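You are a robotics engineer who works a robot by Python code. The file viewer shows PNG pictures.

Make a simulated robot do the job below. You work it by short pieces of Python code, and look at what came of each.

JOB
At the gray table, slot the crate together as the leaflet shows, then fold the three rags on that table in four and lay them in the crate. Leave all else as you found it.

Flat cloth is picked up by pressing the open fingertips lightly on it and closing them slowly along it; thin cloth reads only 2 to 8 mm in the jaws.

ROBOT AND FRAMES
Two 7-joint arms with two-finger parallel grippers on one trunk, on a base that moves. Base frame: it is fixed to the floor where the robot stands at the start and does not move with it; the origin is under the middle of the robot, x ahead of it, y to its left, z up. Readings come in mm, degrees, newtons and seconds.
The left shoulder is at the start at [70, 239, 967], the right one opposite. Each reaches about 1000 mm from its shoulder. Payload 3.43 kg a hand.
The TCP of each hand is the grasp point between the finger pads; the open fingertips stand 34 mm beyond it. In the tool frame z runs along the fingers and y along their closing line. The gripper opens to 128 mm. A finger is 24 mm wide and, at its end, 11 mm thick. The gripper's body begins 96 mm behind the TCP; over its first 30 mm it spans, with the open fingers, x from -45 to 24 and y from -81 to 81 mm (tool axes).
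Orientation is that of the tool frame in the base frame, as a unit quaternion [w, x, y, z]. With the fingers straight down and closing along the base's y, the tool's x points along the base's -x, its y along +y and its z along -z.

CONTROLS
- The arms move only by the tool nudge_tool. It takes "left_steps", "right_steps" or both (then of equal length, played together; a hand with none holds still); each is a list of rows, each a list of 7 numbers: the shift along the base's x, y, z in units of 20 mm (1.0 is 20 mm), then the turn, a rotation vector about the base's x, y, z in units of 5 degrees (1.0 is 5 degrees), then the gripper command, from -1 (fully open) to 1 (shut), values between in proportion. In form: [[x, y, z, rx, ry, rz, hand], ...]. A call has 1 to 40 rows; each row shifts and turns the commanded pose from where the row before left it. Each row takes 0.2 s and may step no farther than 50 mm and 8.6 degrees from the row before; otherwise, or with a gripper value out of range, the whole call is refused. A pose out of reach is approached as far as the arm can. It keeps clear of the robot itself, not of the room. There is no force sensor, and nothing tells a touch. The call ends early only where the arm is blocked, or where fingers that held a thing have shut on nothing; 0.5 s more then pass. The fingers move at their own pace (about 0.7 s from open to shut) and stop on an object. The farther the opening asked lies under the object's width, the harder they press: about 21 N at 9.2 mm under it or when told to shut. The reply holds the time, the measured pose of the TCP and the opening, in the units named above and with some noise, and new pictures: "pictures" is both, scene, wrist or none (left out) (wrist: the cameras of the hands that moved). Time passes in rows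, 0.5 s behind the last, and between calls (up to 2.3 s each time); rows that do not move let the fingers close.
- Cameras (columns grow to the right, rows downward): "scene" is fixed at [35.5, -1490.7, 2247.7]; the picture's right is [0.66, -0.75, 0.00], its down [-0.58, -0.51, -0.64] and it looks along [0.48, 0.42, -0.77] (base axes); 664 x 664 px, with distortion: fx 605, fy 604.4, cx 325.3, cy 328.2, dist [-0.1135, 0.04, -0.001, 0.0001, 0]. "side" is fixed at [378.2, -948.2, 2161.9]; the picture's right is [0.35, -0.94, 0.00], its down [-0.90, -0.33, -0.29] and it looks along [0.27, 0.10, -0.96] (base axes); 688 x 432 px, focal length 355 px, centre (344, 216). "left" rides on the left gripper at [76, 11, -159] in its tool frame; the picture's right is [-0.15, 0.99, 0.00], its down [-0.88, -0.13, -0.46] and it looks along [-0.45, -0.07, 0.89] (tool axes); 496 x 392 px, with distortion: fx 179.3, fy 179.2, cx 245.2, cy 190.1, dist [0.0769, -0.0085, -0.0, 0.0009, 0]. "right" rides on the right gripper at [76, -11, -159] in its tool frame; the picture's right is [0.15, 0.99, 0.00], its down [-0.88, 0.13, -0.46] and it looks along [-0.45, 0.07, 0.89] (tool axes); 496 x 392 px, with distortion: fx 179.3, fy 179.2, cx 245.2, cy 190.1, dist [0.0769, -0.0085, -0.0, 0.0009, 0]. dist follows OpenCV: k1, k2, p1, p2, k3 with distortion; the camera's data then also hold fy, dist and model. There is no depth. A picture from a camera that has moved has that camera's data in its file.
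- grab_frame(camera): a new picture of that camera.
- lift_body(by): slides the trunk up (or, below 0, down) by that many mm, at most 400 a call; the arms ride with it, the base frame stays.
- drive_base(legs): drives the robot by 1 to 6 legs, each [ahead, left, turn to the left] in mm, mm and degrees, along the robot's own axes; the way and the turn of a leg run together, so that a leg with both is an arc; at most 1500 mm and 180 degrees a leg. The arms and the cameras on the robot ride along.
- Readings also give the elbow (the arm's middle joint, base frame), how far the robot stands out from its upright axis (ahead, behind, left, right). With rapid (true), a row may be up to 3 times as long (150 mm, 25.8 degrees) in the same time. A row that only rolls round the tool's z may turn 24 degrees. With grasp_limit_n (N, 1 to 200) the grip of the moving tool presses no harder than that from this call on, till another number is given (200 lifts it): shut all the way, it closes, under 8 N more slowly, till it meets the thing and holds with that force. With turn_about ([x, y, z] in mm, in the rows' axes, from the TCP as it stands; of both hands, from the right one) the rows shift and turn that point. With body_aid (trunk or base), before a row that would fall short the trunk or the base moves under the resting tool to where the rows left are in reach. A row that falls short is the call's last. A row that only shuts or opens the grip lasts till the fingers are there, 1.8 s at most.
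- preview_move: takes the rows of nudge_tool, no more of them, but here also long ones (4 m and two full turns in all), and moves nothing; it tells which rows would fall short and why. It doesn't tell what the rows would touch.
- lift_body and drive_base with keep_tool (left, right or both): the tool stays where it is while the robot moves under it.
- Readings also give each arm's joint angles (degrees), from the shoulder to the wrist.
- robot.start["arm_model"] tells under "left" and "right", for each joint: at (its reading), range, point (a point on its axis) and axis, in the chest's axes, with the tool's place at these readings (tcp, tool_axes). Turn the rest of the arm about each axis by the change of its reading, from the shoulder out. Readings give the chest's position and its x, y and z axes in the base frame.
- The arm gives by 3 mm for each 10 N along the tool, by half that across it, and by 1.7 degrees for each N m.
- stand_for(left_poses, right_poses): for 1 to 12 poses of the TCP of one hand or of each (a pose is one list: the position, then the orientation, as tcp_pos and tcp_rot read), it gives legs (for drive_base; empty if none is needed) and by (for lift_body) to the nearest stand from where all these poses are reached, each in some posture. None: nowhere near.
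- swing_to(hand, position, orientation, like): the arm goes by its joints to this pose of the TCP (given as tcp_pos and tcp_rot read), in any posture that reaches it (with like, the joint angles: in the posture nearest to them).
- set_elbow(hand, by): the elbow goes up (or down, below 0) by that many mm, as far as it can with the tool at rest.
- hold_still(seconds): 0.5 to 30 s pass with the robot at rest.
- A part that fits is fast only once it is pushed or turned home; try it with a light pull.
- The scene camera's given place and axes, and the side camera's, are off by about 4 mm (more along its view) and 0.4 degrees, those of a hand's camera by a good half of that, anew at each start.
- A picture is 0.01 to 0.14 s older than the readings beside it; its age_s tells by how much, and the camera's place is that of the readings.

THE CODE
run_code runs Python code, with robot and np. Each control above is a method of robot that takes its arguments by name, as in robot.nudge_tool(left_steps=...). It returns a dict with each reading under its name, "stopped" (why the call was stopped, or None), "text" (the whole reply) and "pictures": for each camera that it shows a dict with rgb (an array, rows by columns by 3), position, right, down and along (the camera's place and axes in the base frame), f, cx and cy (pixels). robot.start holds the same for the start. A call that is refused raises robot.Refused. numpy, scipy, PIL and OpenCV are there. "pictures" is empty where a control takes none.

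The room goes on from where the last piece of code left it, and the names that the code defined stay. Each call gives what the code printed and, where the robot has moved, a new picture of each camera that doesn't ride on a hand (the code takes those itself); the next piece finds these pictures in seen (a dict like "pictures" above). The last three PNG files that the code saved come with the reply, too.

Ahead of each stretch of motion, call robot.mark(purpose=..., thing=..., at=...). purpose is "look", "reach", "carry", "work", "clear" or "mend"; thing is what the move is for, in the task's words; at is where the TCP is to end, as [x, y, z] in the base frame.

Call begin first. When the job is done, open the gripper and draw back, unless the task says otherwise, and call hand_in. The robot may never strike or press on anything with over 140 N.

Request:
begin()

```text
The code runs in /workdir/runs/start0.
clock: 0.0
left_tcp_pos: [563.2, -90.8, 1041.9]
left_tcp_rot: [0.0, 0.0, 1.0, 0.0]
left_gripper_width: 128.0
left_joint angles: [125.4, 0.8, -94.7, 69.8, -55.4, 98.2, -109.9]
left_elbow: [421.0, 213.0, 1213.0]
right_tcp_pos: [80.9, -691.1, 988.5]
right_tcp_rot: [-0.001, 0.0, 1.0, 0.001]
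right_gripper_width: 128.0
right_joint angles: [130.1, 28.9, 58.0, 105.8, 54.5, 89.0, 35.7]
right_elbow: [335.0, -471.0, 1213.0]
trunk travel left (down, up): [-447.0, 493.0]
robot x, y, heading: [-0.6, 1.2, -0.3]
stands out: [610.0, 300.0, 300.0, 770.0]
chest position: [3.1, -2.1, 966.7]
chest axes: [[1.0, 0.0001, -0.0032], [-0.0001, 1.0, 0.0021], [0.0032, -0.0021, 1.0]]
at 0 s; pictures: scene, side
```

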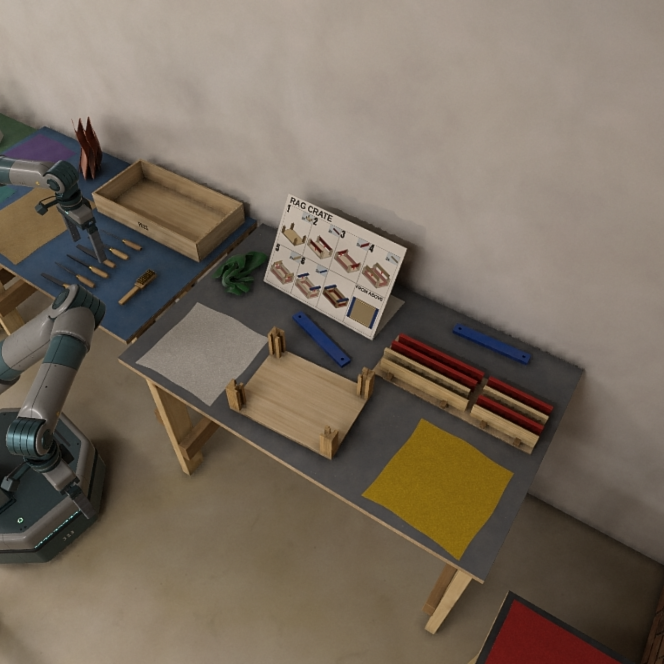

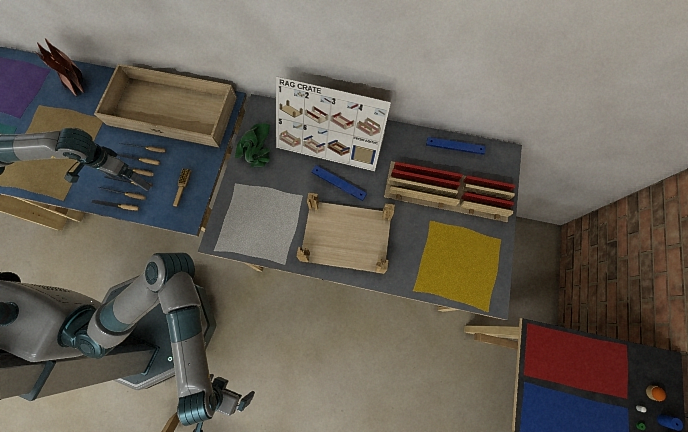

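```python
from PIL import Image
import cv2, json
print(robot.start.keys())
for k,v in robot.start.items():
    if k not in ('pictures',): print(k, v)
P=robot.start['pictures']
for k,v in P.items():
    print(k,{a:(b if a!='rgb' else b.shape) for a,b in v.items()})
def crop(img,x0,y0,x1,y1,s,name):
    im=Image.fromarray(img[y0:y1,x0:x1]).resize(((x1-x0)*s,(y1-y0)*s),Image.LANCZOS); im.save(name)
crop(P['scene']['rgb'],250,185,420,345,6,'a.png')
crop(P['side']['rgb'],265,70,400,180,8,'b.png')
crop(P['scene']['rgb'],200,290,580,480,3,'c.png')
```

```text
dict_keys(['stopped', 'text', 'clock', 'left_tcp_pos', 'left_tcp_rot', 'left_gripper_width', 'left_joint angles', 'left_elbow', 'right_tcp_pos', 'right_tcp_rot', 'right_gripper_width', 'right_joint angles', 'right_elbow', 'trunk travel left (down, up)', 'robot x, y, heading', 'stands out', 'chest position', 'chest axes', 'pictures', 'arm_model'])
stopped None
text clock: 0.0
left_tcp_pos: [563.2, -90.8, 1041.9]
left_tcp_rot: [0.0, 0.0, 1.0, 0.0]
left_gripper_width: 128.0
left_joint angles: [125.4, 0.8, -94.7, 69.8, -55.4, 98.2, -109.9]
left_elbow: [421.0, 213.0, 1213.0]
right_tcp_pos: [80.9, -691.1, 988.5]
right_tcp_rot: [-0.001, 0.0, 1.0, 0.001]
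right_gripper_width: 128.0
right_joint angles: [130.1, 28.9, 58.0, 105.8, 54.5, 89.0, 35.7]
right_elbow: [335.0, -471.0, 1213.0]
trunk travel left (down, up): [-447.0, 493.0]
robot x, y, heading: [-0.6, 1.2, -0.3]
stands out: [610.0, 300.0, 300.0, 770.0]
chest position: [3.1, -2.1, 966.7]
chest axes: [[1.0, 0.0001, -0.0032], [-0.0001, 1.0, 0.0021], [0.0032, -0.0021, 1.0]]
clock 0.0
left_tcp_pos [563.2, -90.8, 1041.9]
left_tcp_rot [0.0, 0.0, 1.0, 0.0]
left_gripper_width 128.0
left_joint angles [125.4, 0.8, -94.7, 69.8, -55.4, 98.2, -109.9]
left_elbow [421.0, 213.0, 1213.0]
right_tcp_pos [80.9, -691.1, 988.5]
right_tcp_rot [-0.001, 0.0, 1.0, 0.001]
right_gripper_width 128.0
right_joint angles [130.1, 28.9, 58.0, 105.8, 54.5, 89.0, 35.7]
right_elbow [335.0, -471.0, 1213.0]
trunk travel left (down, up) [-447.0, 493.0]
robot x, y, heading [-0.6, 1.2, -0.3]
stands out [610.0, 300.0, 300.0, 770.0]
chest position [3.1, -2.1, 966.7]
chest axes [[1.0, 0.0001, -0.0032], [-0.0001, 1.0, 0.0021], [0.0032, -0.0021, 1.0]]
arm_model {'left': {'at': [125.36, 0.84, -94.72, 69.78, -55.39, 98.18, -109.94], 'range': [[-66.0, 170.0], [-23.0, 147.0], [-147.0, 147.0], [2.0, 144.0], [-164.0, 164.0], [-115.0, 115.0], [-172.0, 172.0]], 'point': [[66.9, 165.4, 0.2], [66.9, 241.5, 0.1], [171.4, 243.6, 74.8], [417.3, 215.8, 247.3], [477.9, 127.4, 281.7], [555.1, -85.4, 315.6], [555.4, -85.6, 260.6]], 'axis': [[0.0, -1.0, 0.0021], [-0.5814, 0.0017, 0.8136], [-0.8135, -0.0159, -0.5813], [0.5785, 0.0805, -0.8117], [-0.3372, 0.9297, -0.1482], [0.9399, 0.3415, 0.004], [-0.0058, 0.0043, 1.0]], 'slides': [False, False, False, False, False, False, False], 'tcp': [556.4, -86.4, 79.6], 'tool_axes': [[-1.0, -0.0005, -0.0058], [-0.0005, 1.0, -0.0043], [0.0058, -0.0043, -1.0]]}, 'right': {'at': [130.13, 28.89, 57.99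, 105.75, 54.54, 89.04, 35.67], 'range': [[-66.0, 170.0], [-23.0, 147.0], [-147.0, 147.0], [2.0, 144.0], [-164.0, 164.0], [-115.0, 115.0], [-172.0, 172.0]], 'point': [[66.9, -161.2, 0.9], [66.9, -237.4, 1.1], [152.7, -299.3, 74.0], [331.5, -468.0, 248.8], [259.2, -552.6, 265.9], [73.3, -686.1, 261.6], [73.6, -686.3, 206.6]], 'axis': [[0.0, -1.0, 0.0021], [0.647, -0.0016, -0.7625], [0.6676, -0.4819, 0.5675], [0.3534, -0.4658, -0.8113], [-0.812, -0.5834, -0.0187], [0.5834, -0.8121, 0.0053], [0.0047, -0.0032, -1.0]], 'slides': [False, False, False, False, False, False, False], 'tcp': [74.4, -686.9, 25.6], 'tool_axes': [[-1.0, -0.0005, -0.0047], [-0.0005, 1.0, -0.0032], [0.0047, -0.0032, -1.0]]}}
scene {'position': array([   35.5, -1490.7,  2247.7]), 'right': array([ 0.6625, -0.749 ,  0.    ]), 'down': array([-0.5777, -0.511 , -0.6365]), 'along': array([ 0.4768,  0.4217, -0.7713]), 'f': 605.0, 'cx': 325.3, 'cy': 328.2, 'fy': 604.4, 'dist': array([-1.135e-01,  4.000e-02, -1.000e-03,  1.000e-04,  0.000e+00]), 'model': 'radial', 'age_s': 0.045, 'rgb': (664, 664, 3)}
right {'position': array([   5.1, -703.6, 1148.4]), 'right': array([-0.1451,  0.9894,  0.0011]), 'down': array([0.8813, 0.1288, 0.4546]), 'along': array([ 0.4496,  0.067 , -0.8907]), 'f': 179.3, 'cx': 245.2, 'cy': 190.1, 'fy': 179.2, 'dist': array([ 0.0769, -0.0085, -0.    ,  0.0009,  0.    ]), 'model': 'radial', 'age_s': 0.016, 'rgb': (392, 496, 3)}
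left {'position': array([ 485.9,  -79.1, 1201.2]), 'right': array([0.1475, 0.9891, 0.    ]), 'down': array([ 0.8804, -0.1313,  0.4556]), 'along': array([ 0.4506, -0.0672, -0.8902]), 'f': 179.3, 'cx': 245.2, 'cy': 190.1, 'fy': 179.2, 'dist': array([ 0.0769, -0.0085, -0.    ,  0.0009,  0.    ]), 'model': 'radial', 'age_s': 0.042, 'rgb': (392, 496, 3)}
side {'position': array([ 378.2, -948.2, 2161.9]), 'right': array([ 0.3468, -0.9379,  0.    ]), 'down': array([-0.898 , -0.332 , -0.2886]), 'along': array([ 0.2707,  0.1001, -0.9574]), 'f': 355.2, 'cx': 344.0, 'cy': 216.0, 'age_s': 0.034, 'rgb': (432, 688, 3)}
at 0 s; pictures: a.png, b.png, c.png
```

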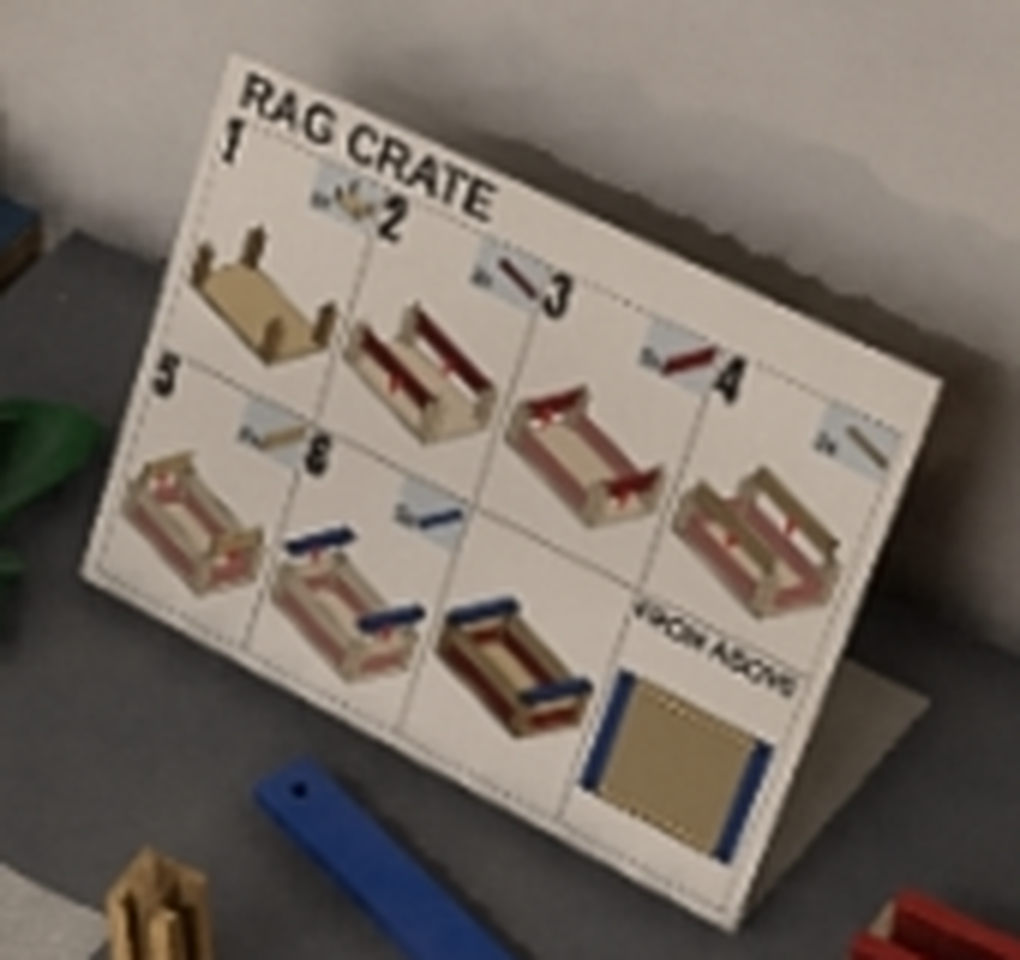

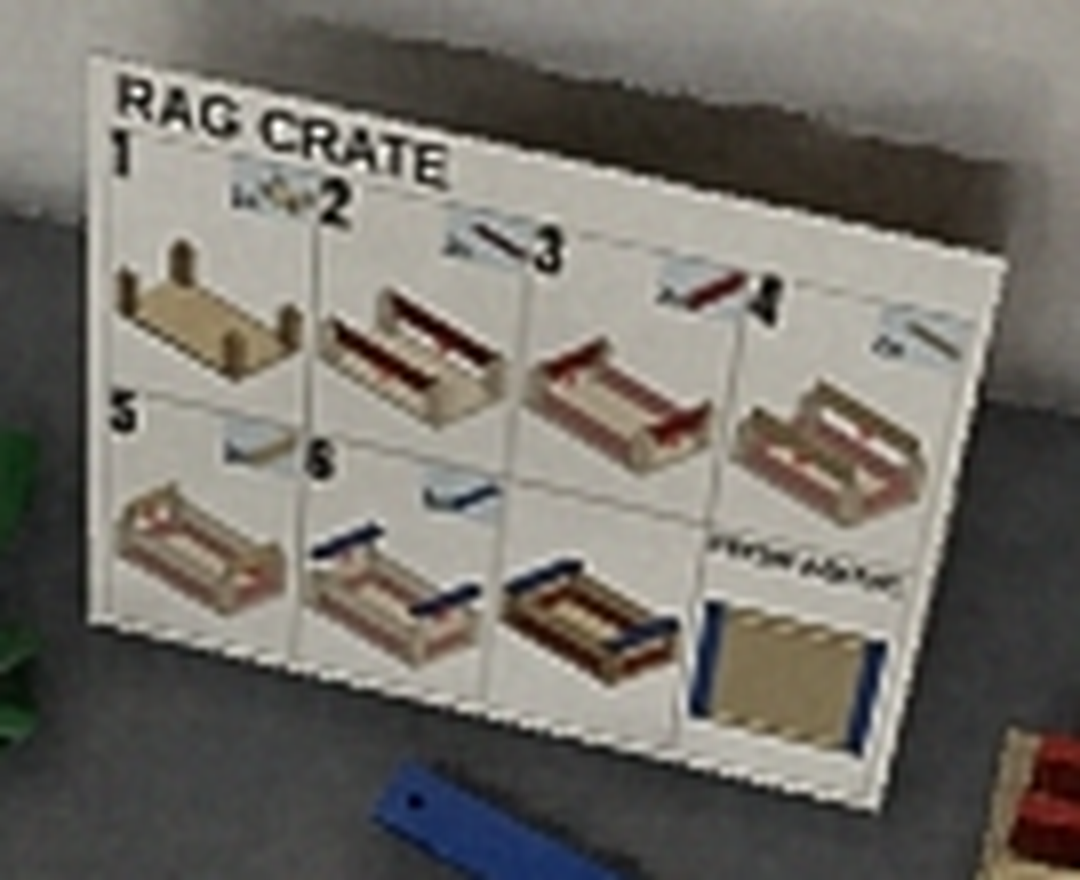

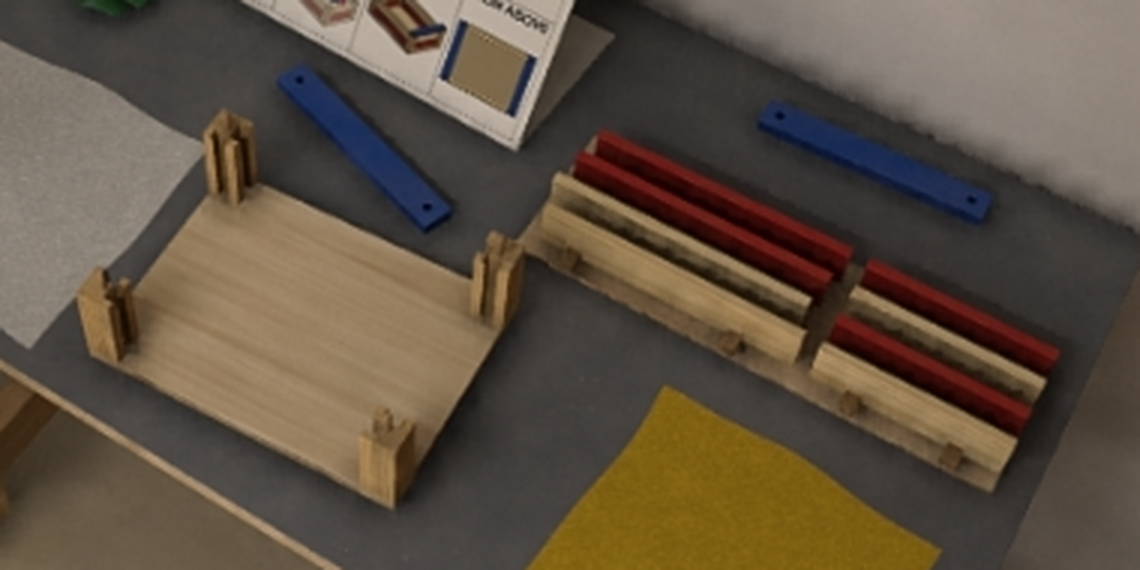

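```python
from scipy.spatial.transform import Rotation as Rot
from scipy.optimize import least_squares
def Rcam(c): return np.array([c['right'],c['down'],c['along']],float)
def Kcam(c): return np.array([[c['f'],0,c['cx']],[0,c.get('fy',c['f']),c['cy']],[0,0,1]],float)
def Dcam(c): return np.array(c.get('dist',np.zeros(5)),float)
def proj(c,X):
    X=np.atleast_2d(np.array(X,float))
    Y=(X-np.array(c['position']))@Rcam(c).T
    x=Y[:,0]/Y[:,2]; y=Y[:,1]/Y[:,2]
    k1,k2,p1,p2,k3=Dcam(c); r2=x*x+y*y
    d=1+k1*r2+k2*r2*r2+k3*r2**3
    xd=x*d+2*p1*x*y+p2*(r2+2*x*x); yd=y*d+p1*(r2+2*y*y)+2*p2*x*y
    return np.stack([c['f']*xd+c['cx'],c.get('fy',c['f'])*yd+c['cy']],1)
def ray(c,uv):
    uv=np.atleast_2d(np.array(uv,float))
    xd=(uv[:,0]-c['cx'])/c['f']; yd=(uv[:,1]-c['cy'])/c.get('fy',c['f'])
    k1,k2,p1,p2,k3=Dcam(c); x=xd.copy(); y=yd.copy()
    for i in range(50):
        r2=x*x+y*y; d=1+k1*r2+k2*r2*r2+k3*r2**3
        x=(xd-2*p1*x*y-p2*(r2+2*x*x))/d; y=(yd-p1*(r2+2*y*y)-2*p2*x*y)/d
    D=np.stack([x,y,np.ones_like(x)],1)@Rcam(c)
    return D/np.linalg.norm(D,axis=1)[:,None]
def onz(c,uv,z):
    D=ray(c,uv); p=np.array(c['position'],float)
    return p+D*((z-p[2])/D[:,2])[:,None]
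def tri(obs):
    A=np.zeros((3,3)); b=np.zeros(3)
    for c,uv in obs:
        d=ray(c,uv)[0]; M=np.eye(3)-np.outer(d,d); A+=M; b+=M@np.array(c['position'])
    X=np.linalg.solve(A,b)
    return X,[np.round(proj(c,X)[0]-uv,2) for c,uv in obs]
def grab(name,n=1):
    ims=[];c=None
    for i in range(n):
        r=robot.grab_frame(camera=name); c=dict(r['pictures'][name]); ims.append(c['rgb'].astype(float))
    c['rgb']=np.clip(np.mean(ims,0),0,255).round().astype(np.uint8); 
    return c
from PIL import ImageDraw
def zoom(c,x0,y0,x1,y1,s,name,pts=None,gain=1.0,lines=None,grid=True):
    img=c['rgb'] if isinstance(c,dict) else c
    a=np.clip(img[y0:y1,x0:x1].astype(float)*gain,0,255).astype(np.uint8)
    im=Image.fromarray(a).resize(((x1-x0)*s,(y1-y0)*s),Image.BICUBIC); d=ImageDraw.Draw(im)
    T=lambda p:((p[0]-x0+0.5)*s,(p[1]-y0+0.5)*s)
    if grid:
        st=10 if s>=5 else 20 if s>=3 else 50
        for x in range((x0//st+1)*st,x1,st):
            u=T((x,0))[0]; d.line([u,0,u,8],fill=(0,255,255)); d.text((u-8,9),str(x),fill=(0,255,255))
        for y in range((y0//st+1)*st,y1,st):
            v=T((0,y))[1]; d.line([0,v,8,v],fill=(0,255,255)); d.text((10,v-5),str(y),fill=(0,255,255))
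    if pts is not None:
        for p in pts:
            u,v=T(p); d.line([u-4,v,u+4,v],fill=(255,0,255)); d.line([u,v-4,u,v+4],fill=(255,0,255))
    if lines is not None:
        for l in lines:
            d.line([T(p) for p in l],fill=(0,255,0))
    im.save(name); return im
S0=grab('scene',8); D0=grab('side',8)
r=robot.grab_frame(camera='left'); print(r['text'])
zoom(S0,215,315,385,470,6,'a.png',gain=1.3)
zoom(D0,285,160,405,285,8,'b.png',gain=1.3)
zoom(S0,360,315,570,465,5,'c.png',gain=1.3)
```

```text
taken
at 0 s; pictures: a.png, b.png, c.png
```

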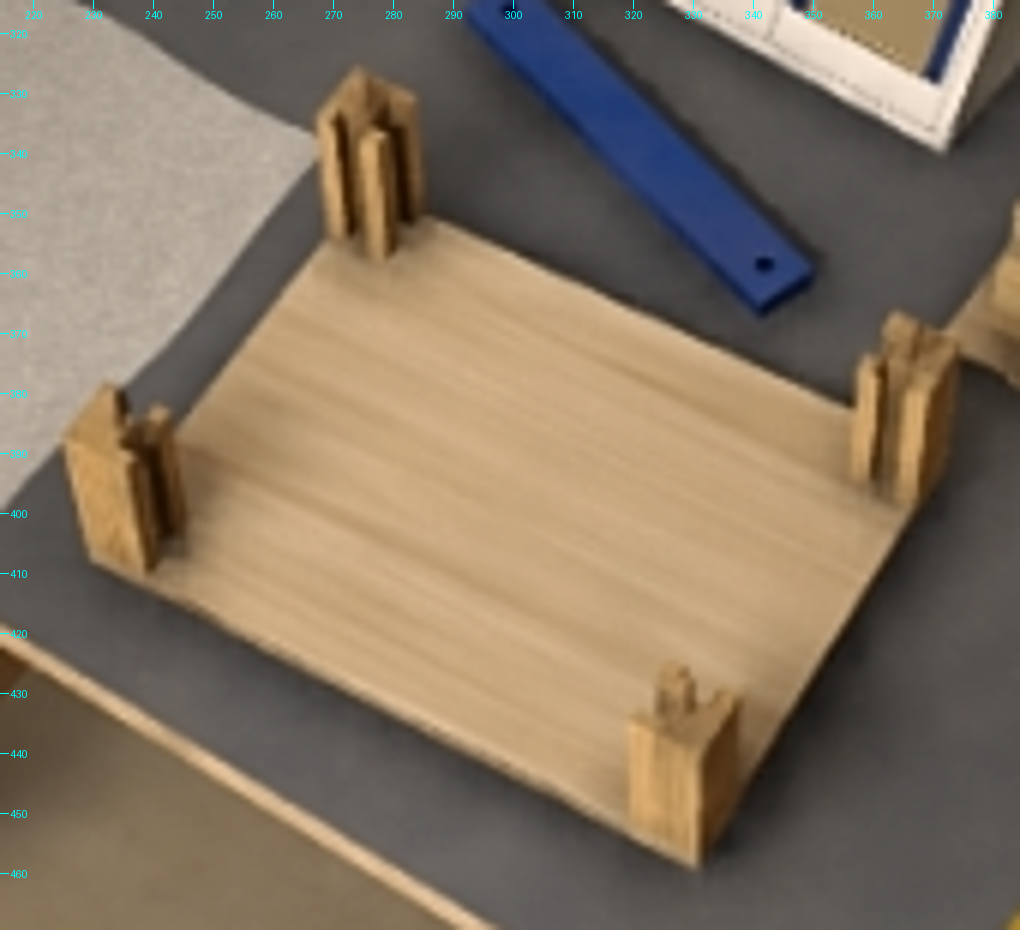

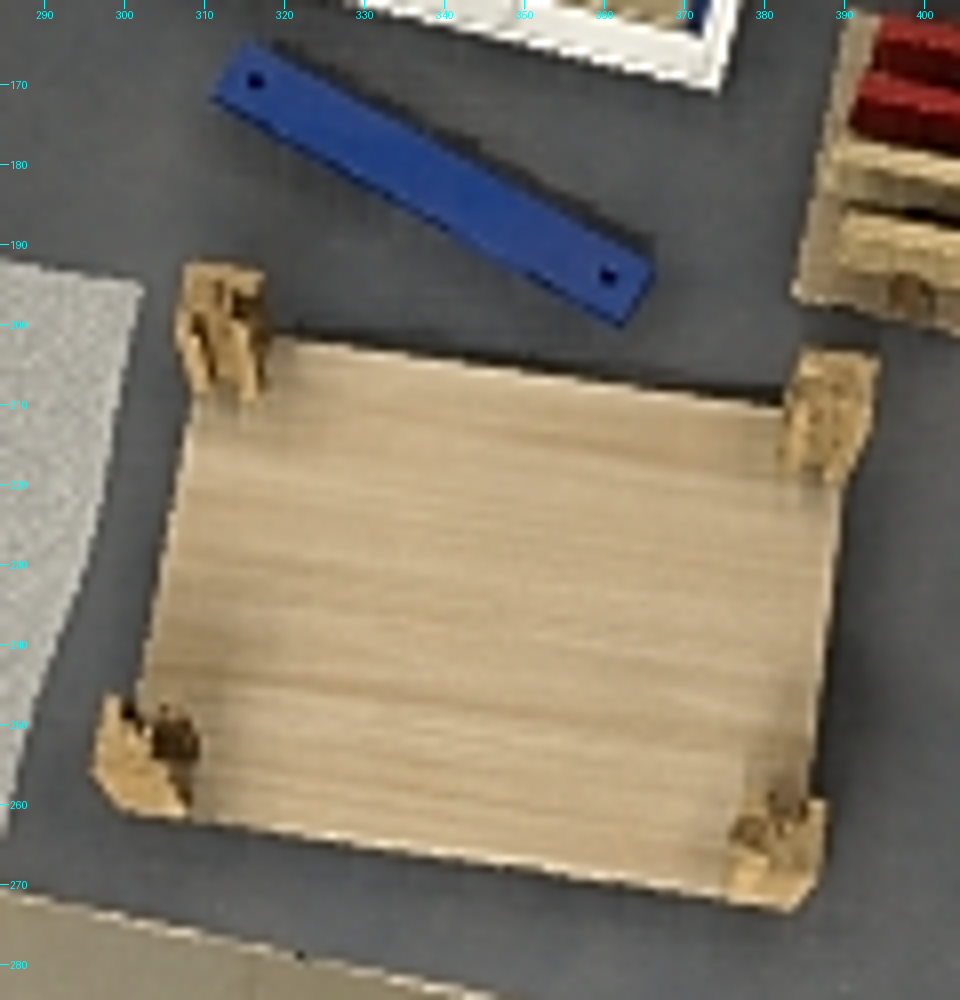

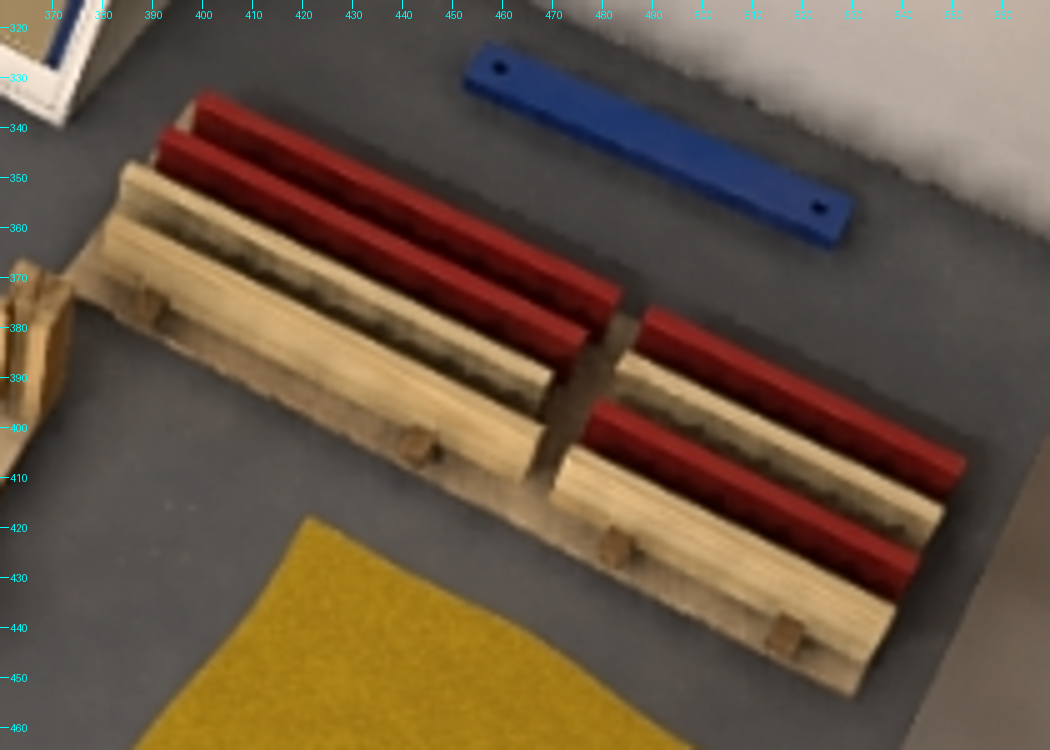

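```python
zoom(D0,380,125,530,235,7,'a.png',gain=1.3)
zoom(D0,185,80,535,330,3,'b.png',gain=1.3)
zoom(S0,100,180,600,600,2,'c.png',gain=1.3)
```

```text
at 0 s; pictures: a.png, b.png, c.png
```

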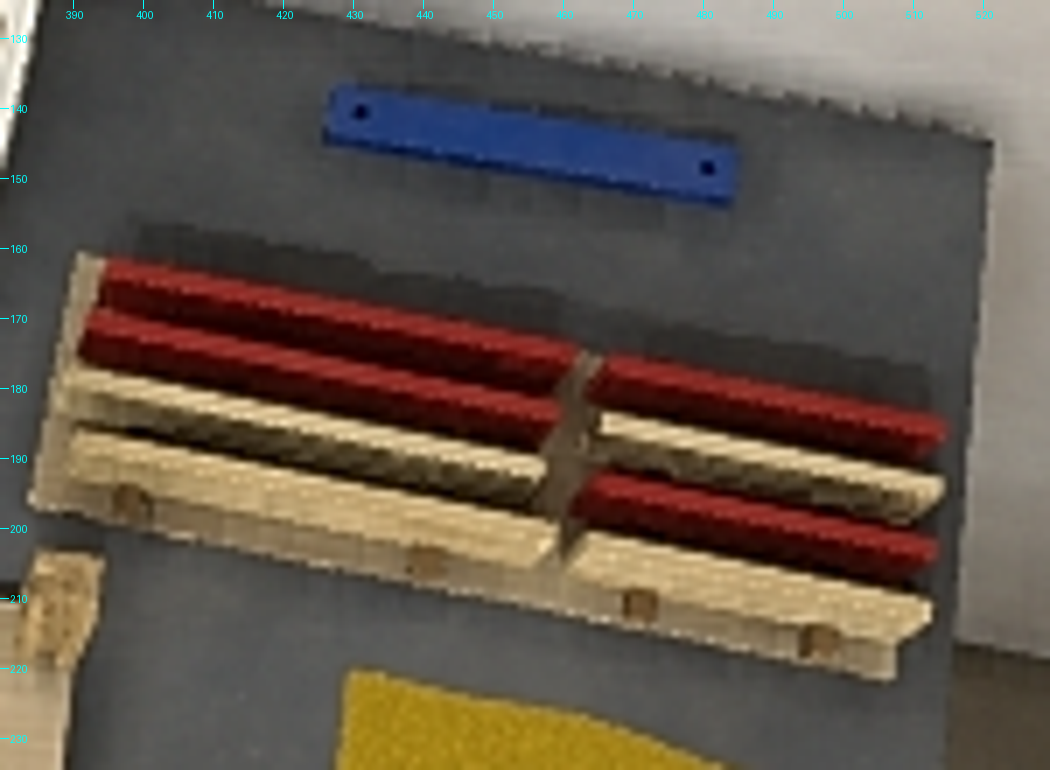

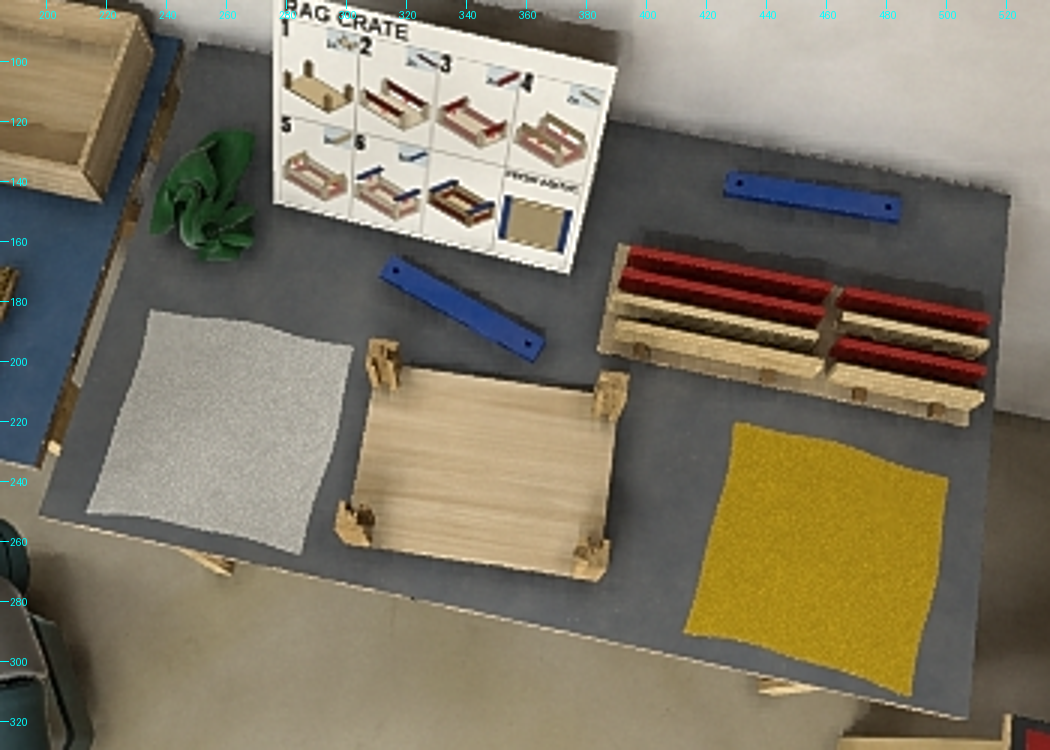

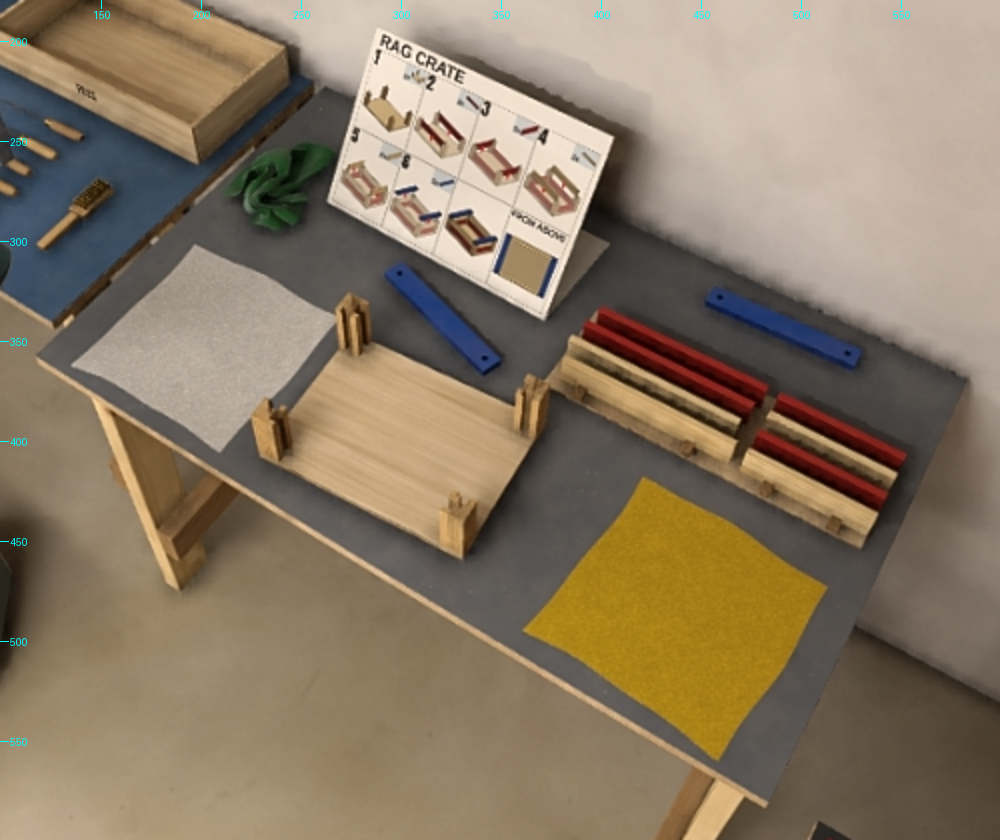

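```python
def zp(x0,y0,s,u,v): return np.array([x0+u/s-0.5,y0+v/s-0.5])
sc=lambda u,v: zp(100,180,2,u,v)
sd=lambda u,v: zp(185,80,3,u,v)
pairs={
'bar1 holeL':(np.array([299,316.0]),zp(285,160,8,256,80)),
'bar1 holeR':(zp(215,315,6,764,264),zp(285,160,8,608,275)),
'bar2 holeL':(zp(360,315,5,500,67),zp(380,125,7,361,112)),
'bar2 holeR':(zp(360,315,5,819,208),zp(380,125,7,708,168)),
'table FL':(sc(37,357),sd(40,516)),
'table FR':(sc(766,801),sd(967,716)),
'table BR':(sc(968,378),sd(1011,196)),
'table BL':(sc(324,87),sd(198,43)),
'yel 1':(sc(644,477),sd(735,422)),
'yel 2':(sc(827,587),sd(948,478)),
'yel 3':(sc(719,759),sd(911,696)),
'yel 4':(sc(523,630),sd(684,633)),
'gray 1':(sc(195,245),sd(150,311)),
'gray 3':(sc(219,451),sd(301,553)),
'gray 4':(sc(72,366),sd(87,512)),
'leaf TL':(sc(378,28),np.array([276,76.5])),
'leaf TR':(sc(614,137),sd(616,68)),
'leaf BR':(sc(545,319),sd(568,273)),
'leaf BL':(sc(328,201),sd(273,202)),
'rack FL':(zp(360,315,5,55,285),zp(380,125,7,28,503)),
'rack FR':(zp(360,315,5,853,695),zp(380,125,7,894,680)),
'short back top R':(zp(360,315,5,966,459),zp(380,125,7,946,421)),
'long back top L':(zp(360,315,5,204,90),zp(380,125,7,106,257)),
'crate FR bottom':(zp(215,315,6,698,868),zp(285,160,8,794,912)),
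}
for k,(a,b) in pairs.items():
    X,e=tri([(S0,a),(D0,b)]); print(k,X.round(1),e)
```

```text
bar1 holeL [ 887.5 -637.6  851.6] [array([ 1.84, -0.76]), array([-1.11,  1.  ])]
bar1 holeR [ 852.8 -837.9  847.7] [array([ 1.65, -0.75]), array([-0.97,  0.89])]
bar2 holeL [ 1168.4 -1032.2   857.3] [array([ 1.44, -0.98]), array([-0.9 ,  0.97])]
bar2 holeR [ 1205.  -1231.9   855. ] [array([ 1.4 , -1.01]), array([-0.91,  0.94])]
table FL [ 425.9 -329.8  822.4] [array([ 1.86, -0.14]), array([-1.29,  0.74])]
table FR [  592.7 -1489.6   829.6] [array([ 2.2, -1.1]), array([-1.22,  1.02])]
table BR [ 1286.1 -1387.7   848.3] [array([ 0.77, -0.6 ]), array([-0.54,  0.53])]
table BL [1120.7 -238.4  845.4] [array([ 1.77, -0.73]), array([-1.13,  1.06])]
yel 1 [  848.2 -1124.8   836.6] [array([ 1.38, -0.73]), array([-0.8 ,  0.74])]
yel 2 [  871.  -1400.2   835.4] [array([ 1.53, -0.9 ]), array([-0.92,  0.8 ])]
yel 3 [  592.7 -1419.3   838. ] [array([ 1.32, -0.64]), array([-0.73,  0.61])]
yel 4 [  569.2 -1142.2   835. ] [array([ 1.5 , -0.62]), array([-0.83,  0.71])]
gray 1 [ 725.5 -346.6  834.8] [array([ 1.73, -0.37]), array([-1.14,  0.77])]
gray 3 [ 495.8 -663.1  834.3] [array([ 2.14, -0.49]), array([-1.29,  0.95])]
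gray 4 [ 450.9 -384.4  824.3] [array([ 1.98, -0.21]), array([-1.34,  0.81])]
leaf TL [1070.7 -432.7 1104. ] [array([ 1.59, -0.82]), array([-1.04,  1.13])]
leaf TR [1113.3 -842.1 1101.8] [array([ 1.13, -0.79]), array([-0.74,  0.87])]
leaf BR [ 969.1 -855.   842.3] [array([ 1.19, -0.61]), array([-0.71,  0.68])]
leaf BL [ 929.  -439.4  840.5] [array([ 1.41, -0.5 ]), array([-0.88,  0.74])]
rack FL [ 876.7 -925.8  840.2] [array([ 1.79, -0.89]), array([-1.05,  0.99])]
rack FR [  943.4 -1406.1   844.5] [array([ 1.38, -0.86]), array([-0.86,  0.76])]
short back top R [ 1079.1 -1384.4   889.7] [array([ 1.25, -0.87]), array([-0.82,  0.77])]
long back top L [1014.3 -921.6  886.5] [array([ 1.4 , -0.81]), array([-0.85,  0.86])]
crate FR bottom [  590.8 -1023.4   841. ] [array([ 1.41, -0.54]), array([-0.79,  0.66])]
at 0 s; pictures: none, as the robot has not moved
```

```python
L0=grab('left',4); R0=grab('right',4)
zoom(L0,0,0,496,392,2,'a.png',gain=1.2)
zoom(R0,0,0,496,392,2,'b.png',gain=1.2)
zoom(D0,0,100,344,432,3,'c.png',gain=1.6)
```

```text
at 0 s; pictures: a.png, b.png, c.png
```

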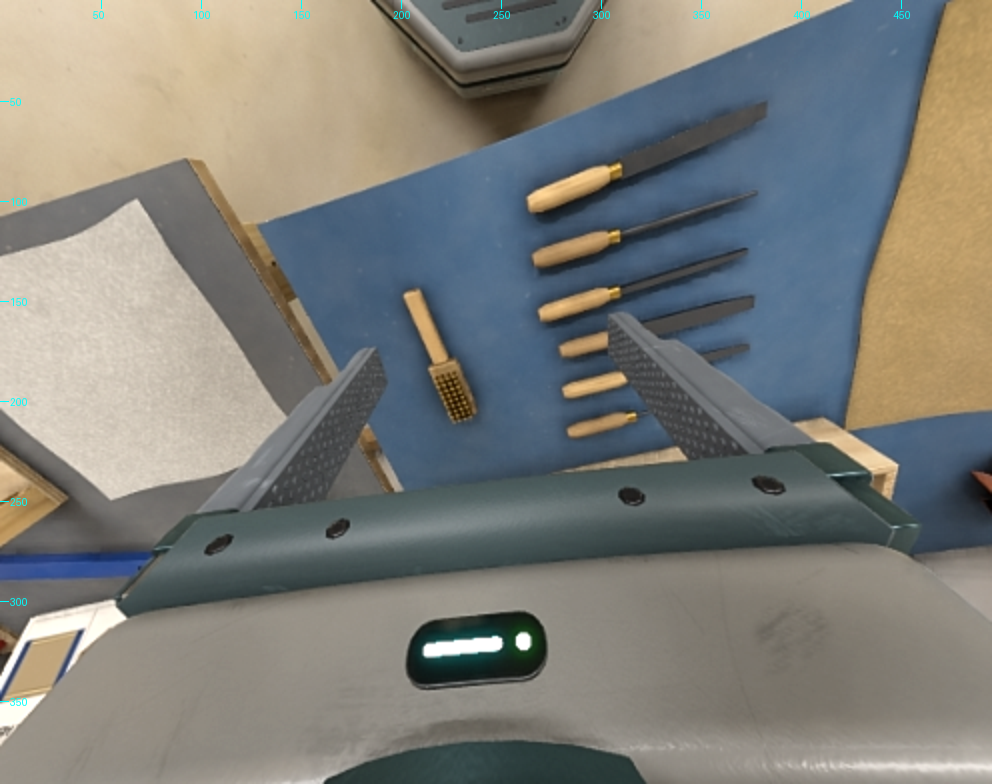

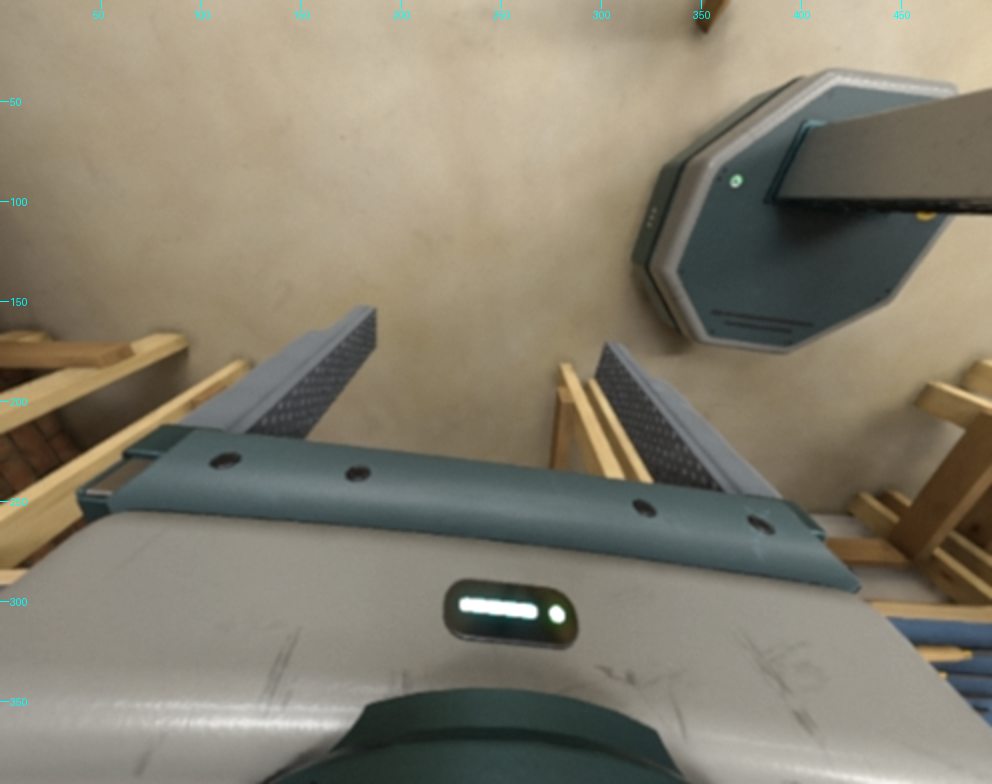

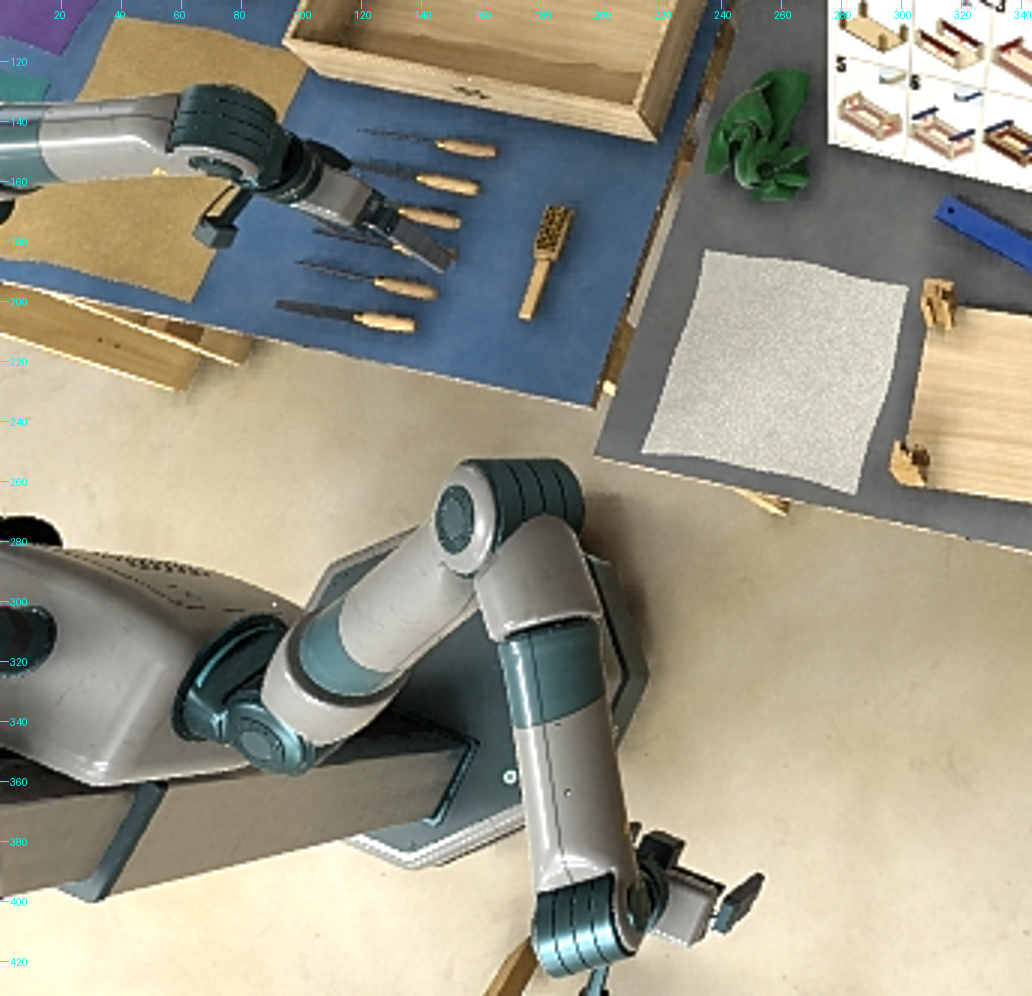

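```python
zoom(S0,380,500,664,664,3,'a.png',gain=1.6)
zoom(D0,380,270,688,432,3,'b.png',gain=1.6)
zoom(S0,0,340,260,600,3,'c.png',gain=1.6)
print('leg L foot', onz(S0,[189,473],0), onz(D0,[263,270],0), onz(R0,[282,182],0))
print('leg R foot', onz(S0,[430,633],0), onz(D0,[437,310],0), onz(R0,[124,181],0))
print('other table corner', tri([(S0,np.array([509,591.])),(D0,np.array([521,319.]))]))
print('other table leg', onz(D0,[466,328],0), onz(R0,[93,170],0))
print('behind leg', onz(R0,[352,16],0), onz(D0,[176,413],0))
print('gray c1',tri([(S0,sc(72,366)),(D0,sd(87,512)),(L0,np.array([68,99.5]))]))
print('gray c2',tri([(S0,sc(219,451)),(D0,sd(301,553))]))
print('gray c3',tri([(S0,sc(195,245)),(D0,sd(150,311))]))
print('table FL',tri([(S0,sc(37,357)),(D0,sd(40,516)),(L0,np.array([94,79.]))]))
```

```text
leg L foot [[ 485.58849644 -353.12055829    0.        ]] [[ 497.15879234 -379.25124778    0.        ]] [[ 484.4651137  -371.44621342    0.        ]]
leg R foot [[  634.83909144 -1446.81801315     0.        ]] [[  637.21242183 -1436.1458002      0.        ]] [[  635.2127802  -1443.42030142     0.        ]]
other table corner (array([  614.73821062, -1549.24898406,   810.03581262]), [array([ 0.53, -0.29]), array([-0.31,  0.23])])
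other table leg [[  598.14654192 -1621.93531045     0.        ]] [[  582.67320977 -1619.65729523     0.        ]]
behind leg [[-371.08082105 -264.41613638    0.        ]] [[-378.9705692 -252.5604846    0.       ]]
gray c1 (array([ 450.69032915, -387.50138772,  829.35024042]), [array([ 2.16, -0.63]), array([-1.1 ,  0.87]), array([-0.07, -0.82])])
gray c2 (array([ 495.81188526, -663.10144892,  834.3229688 ]), [array([ 2.14, -0.49]), array([-1.29,  0.95])])
gray c3 (array([ 725.50527825, -346.58165716,  834.75591635]), [array([ 1.73, -0.37]), array([-1.14,  0.77])])
table FL (array([ 426.25704256, -331.26911995,  824.43962184]), [array([ 2.08, -0.38]), array([-1.12,  0.67]), array([-0.2 , -0.97])])
at 0 s; pictures: a.png, b.png, c.png
```

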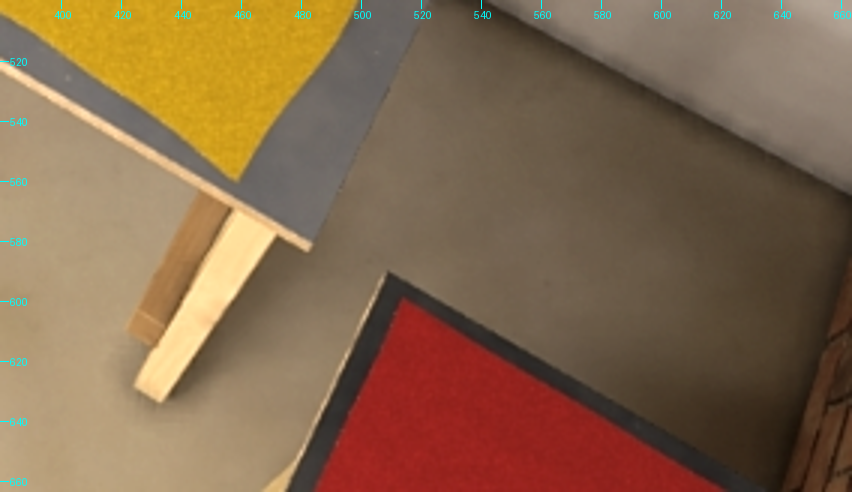

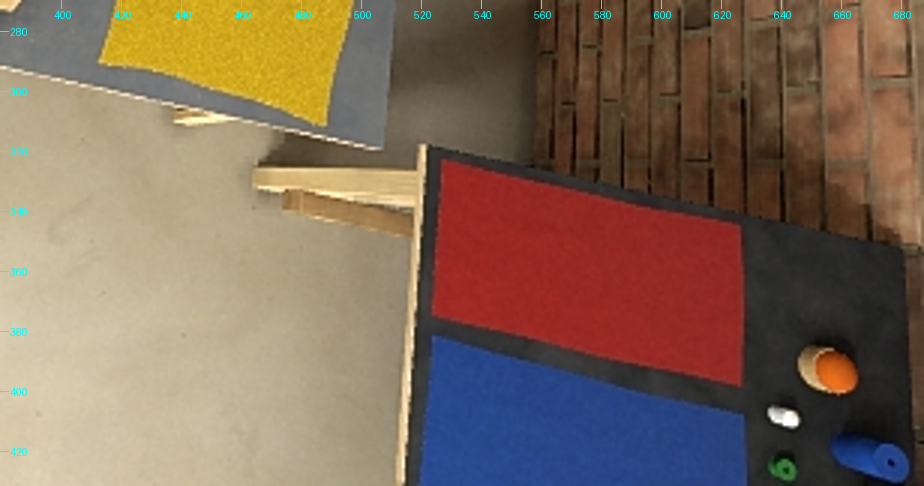

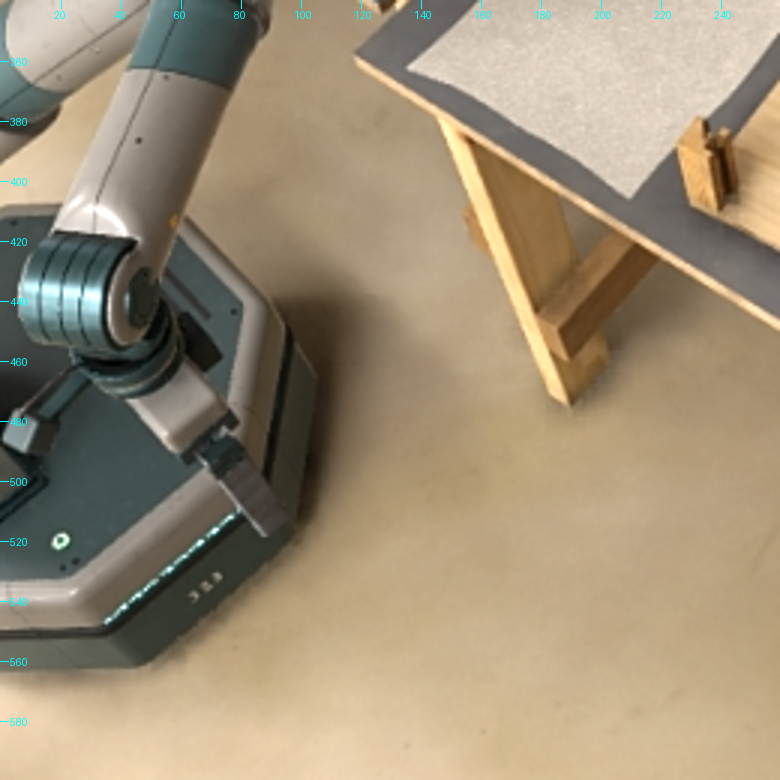

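```python
def adj(c,p):
    c=dict(c); R=Rot.from_rotvec(np.radians(p[3:6])).as_matrix()
    c['position']=np.array(c['position'])+p[:3]
    for k in('right','down','along'): c[k]=R@np.array(c[k])
    return c
obsd={k:[('S',a),('D',b)] for k,(a,b) in pairs.items()}
obsd['gray 4'].append(('L',np.array([68,99.5])))
obsd['table FL'].append(('L',np.array([94,79.])))
flat=['table FL','table FR','table BR','table BL','yel 1','yel 2','yel 3','yel 4','gray 1','gray 3','gray 4']
bars=['bar1 holeL','bar1 holeR','bar2 holeL','bar2 holeR']
names=list(obsd)
X0=np.array([tri([(S0,pairs[k][0]),(D0,pairs[k][1])])[0] for k in names])
def res(p):
    cs={'S':adj(S0,p[:6]),'D':adj(D0,p[6:12]),'L':L0}; zt=p[12]; zb=p[13]; X=p[14:].reshape(-1,3)
    r=[p[:3]/3,p[3:6]/0.3,p[6:9]/3,p[9:12]/0.3]
    for k,x in zip(names,X):
        for cn,uv in obsd[k]: r.append((proj(cs[cn],x)[0]-uv)/(0.2 if k in bars else 0.6))
        if k in flat: r.append([(x[2]-zt-(0 if k.startswith('table') else 2))/0.7])
        if k in bars: r.append([(x[2]-zb)/0.2])
    return np.concatenate(r)
sol=least_squares(res,np.r_[np.zeros(12),835,850,X0.ravel()])
print(sol.x[:14].round(2),sol.cost)
pS,pD=sol.x[:6],sol.x[6:12]
XX=dict(zip(names,sol.x[14:].reshape(-1,3)))
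d=XX['table FL']-XX['table FR']; d2=XX['table BL']-XX['table BR']
print(np.degrees(np.arctan2(-d[0],d[1])),np.degrees(np.arctan2(-d2[0],d2[1])))
TH=8.2; TO=(XX['table FL']+XX['table FR'])/2; TO[2]=0; TO=TO.round(0)
RT=Rot.from_euler('z',TH,degrees=True).as_matrix()
def toT(X): return (np.array(X,float)-TO)@RT
def toB(X): return np.array(X,float)@RT.T+TO
print(TO)
for k in names: print(k,toT(XX[k]).round(1))
print('robot',toT([0,0,0]),'behind leg',toT([-375,-260,0]),'legs',toT([485,-365,0]),toT([635,-1443,0]),'other table',toT([615,-1549,810]))
```

```text
[ 1.1900e+00 -9.0000e-02  2.8000e-01 -9.0000e-02 -4.0000e-02 -2.3000e-01
 -6.4000e-01  1.3000e-01  1.5000e-01  9.0000e-02  1.0000e-01  3.0000e-02
  8.2580e+02  8.3983e+02] 7.832213704917189
8.08777576885102 8.228008859274475
[ 510. -911.    0.]
bar1 holeL [419.9 218.8 839.8]
bar1 holeR [354.1  23.1 839.8]
bar2 holeL [ 646.8 -215.8  839.8]
bar2 holeR [ 652.5 -421.   839.8]
table FL [  1.3 585.3 825.5]
table FR [  -1.  -586.4  825.7]
table BR [ 717.1 -590.3  825.9]
table BL [716.6 587.9 825.8]
yel 1 [ 308.5 -261.9  827.8]
yel 2 [ 290.3 -539.2  827.8]
yel 3 [  11.9 -517.9  827.8]
yel 4 [  27.9 -238.4  827.8]
gray 1 [298.6 530.  827.8]
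gray 3 [ 24.  248.8 827.8]
gray 4 [ 16.7 525.3 828.1]
leaf TL [ 636.3  398.8 1090.1]
leaf TR [ 618.4  -17.9 1088.9]
leaf BR [470.1 -10.3 830.3]
leaf BL [489.8 409.8 829.8]
rack FL [366.5 -67.3 829.4]
rack FR [ 364.  -556.3  832.6]
short back top R [ 503.7 -554.8  876.4]
long back top L [505.9 -83.1 873.8]
crate FR bottom [  66.3 -123.6  835. ]
robot [-374.85091916  974.42690255    0.        ] behind leg [-783.10052851  770.57093265    0.        ] legs [ 53.13099203 543.98354542   0.        ] [  47.84343613 -544.38957156    0.        ] other table [  12.92924454 -646.45327336  810.        ]
at 0 s; pictures: none, as the robot has not moved
```

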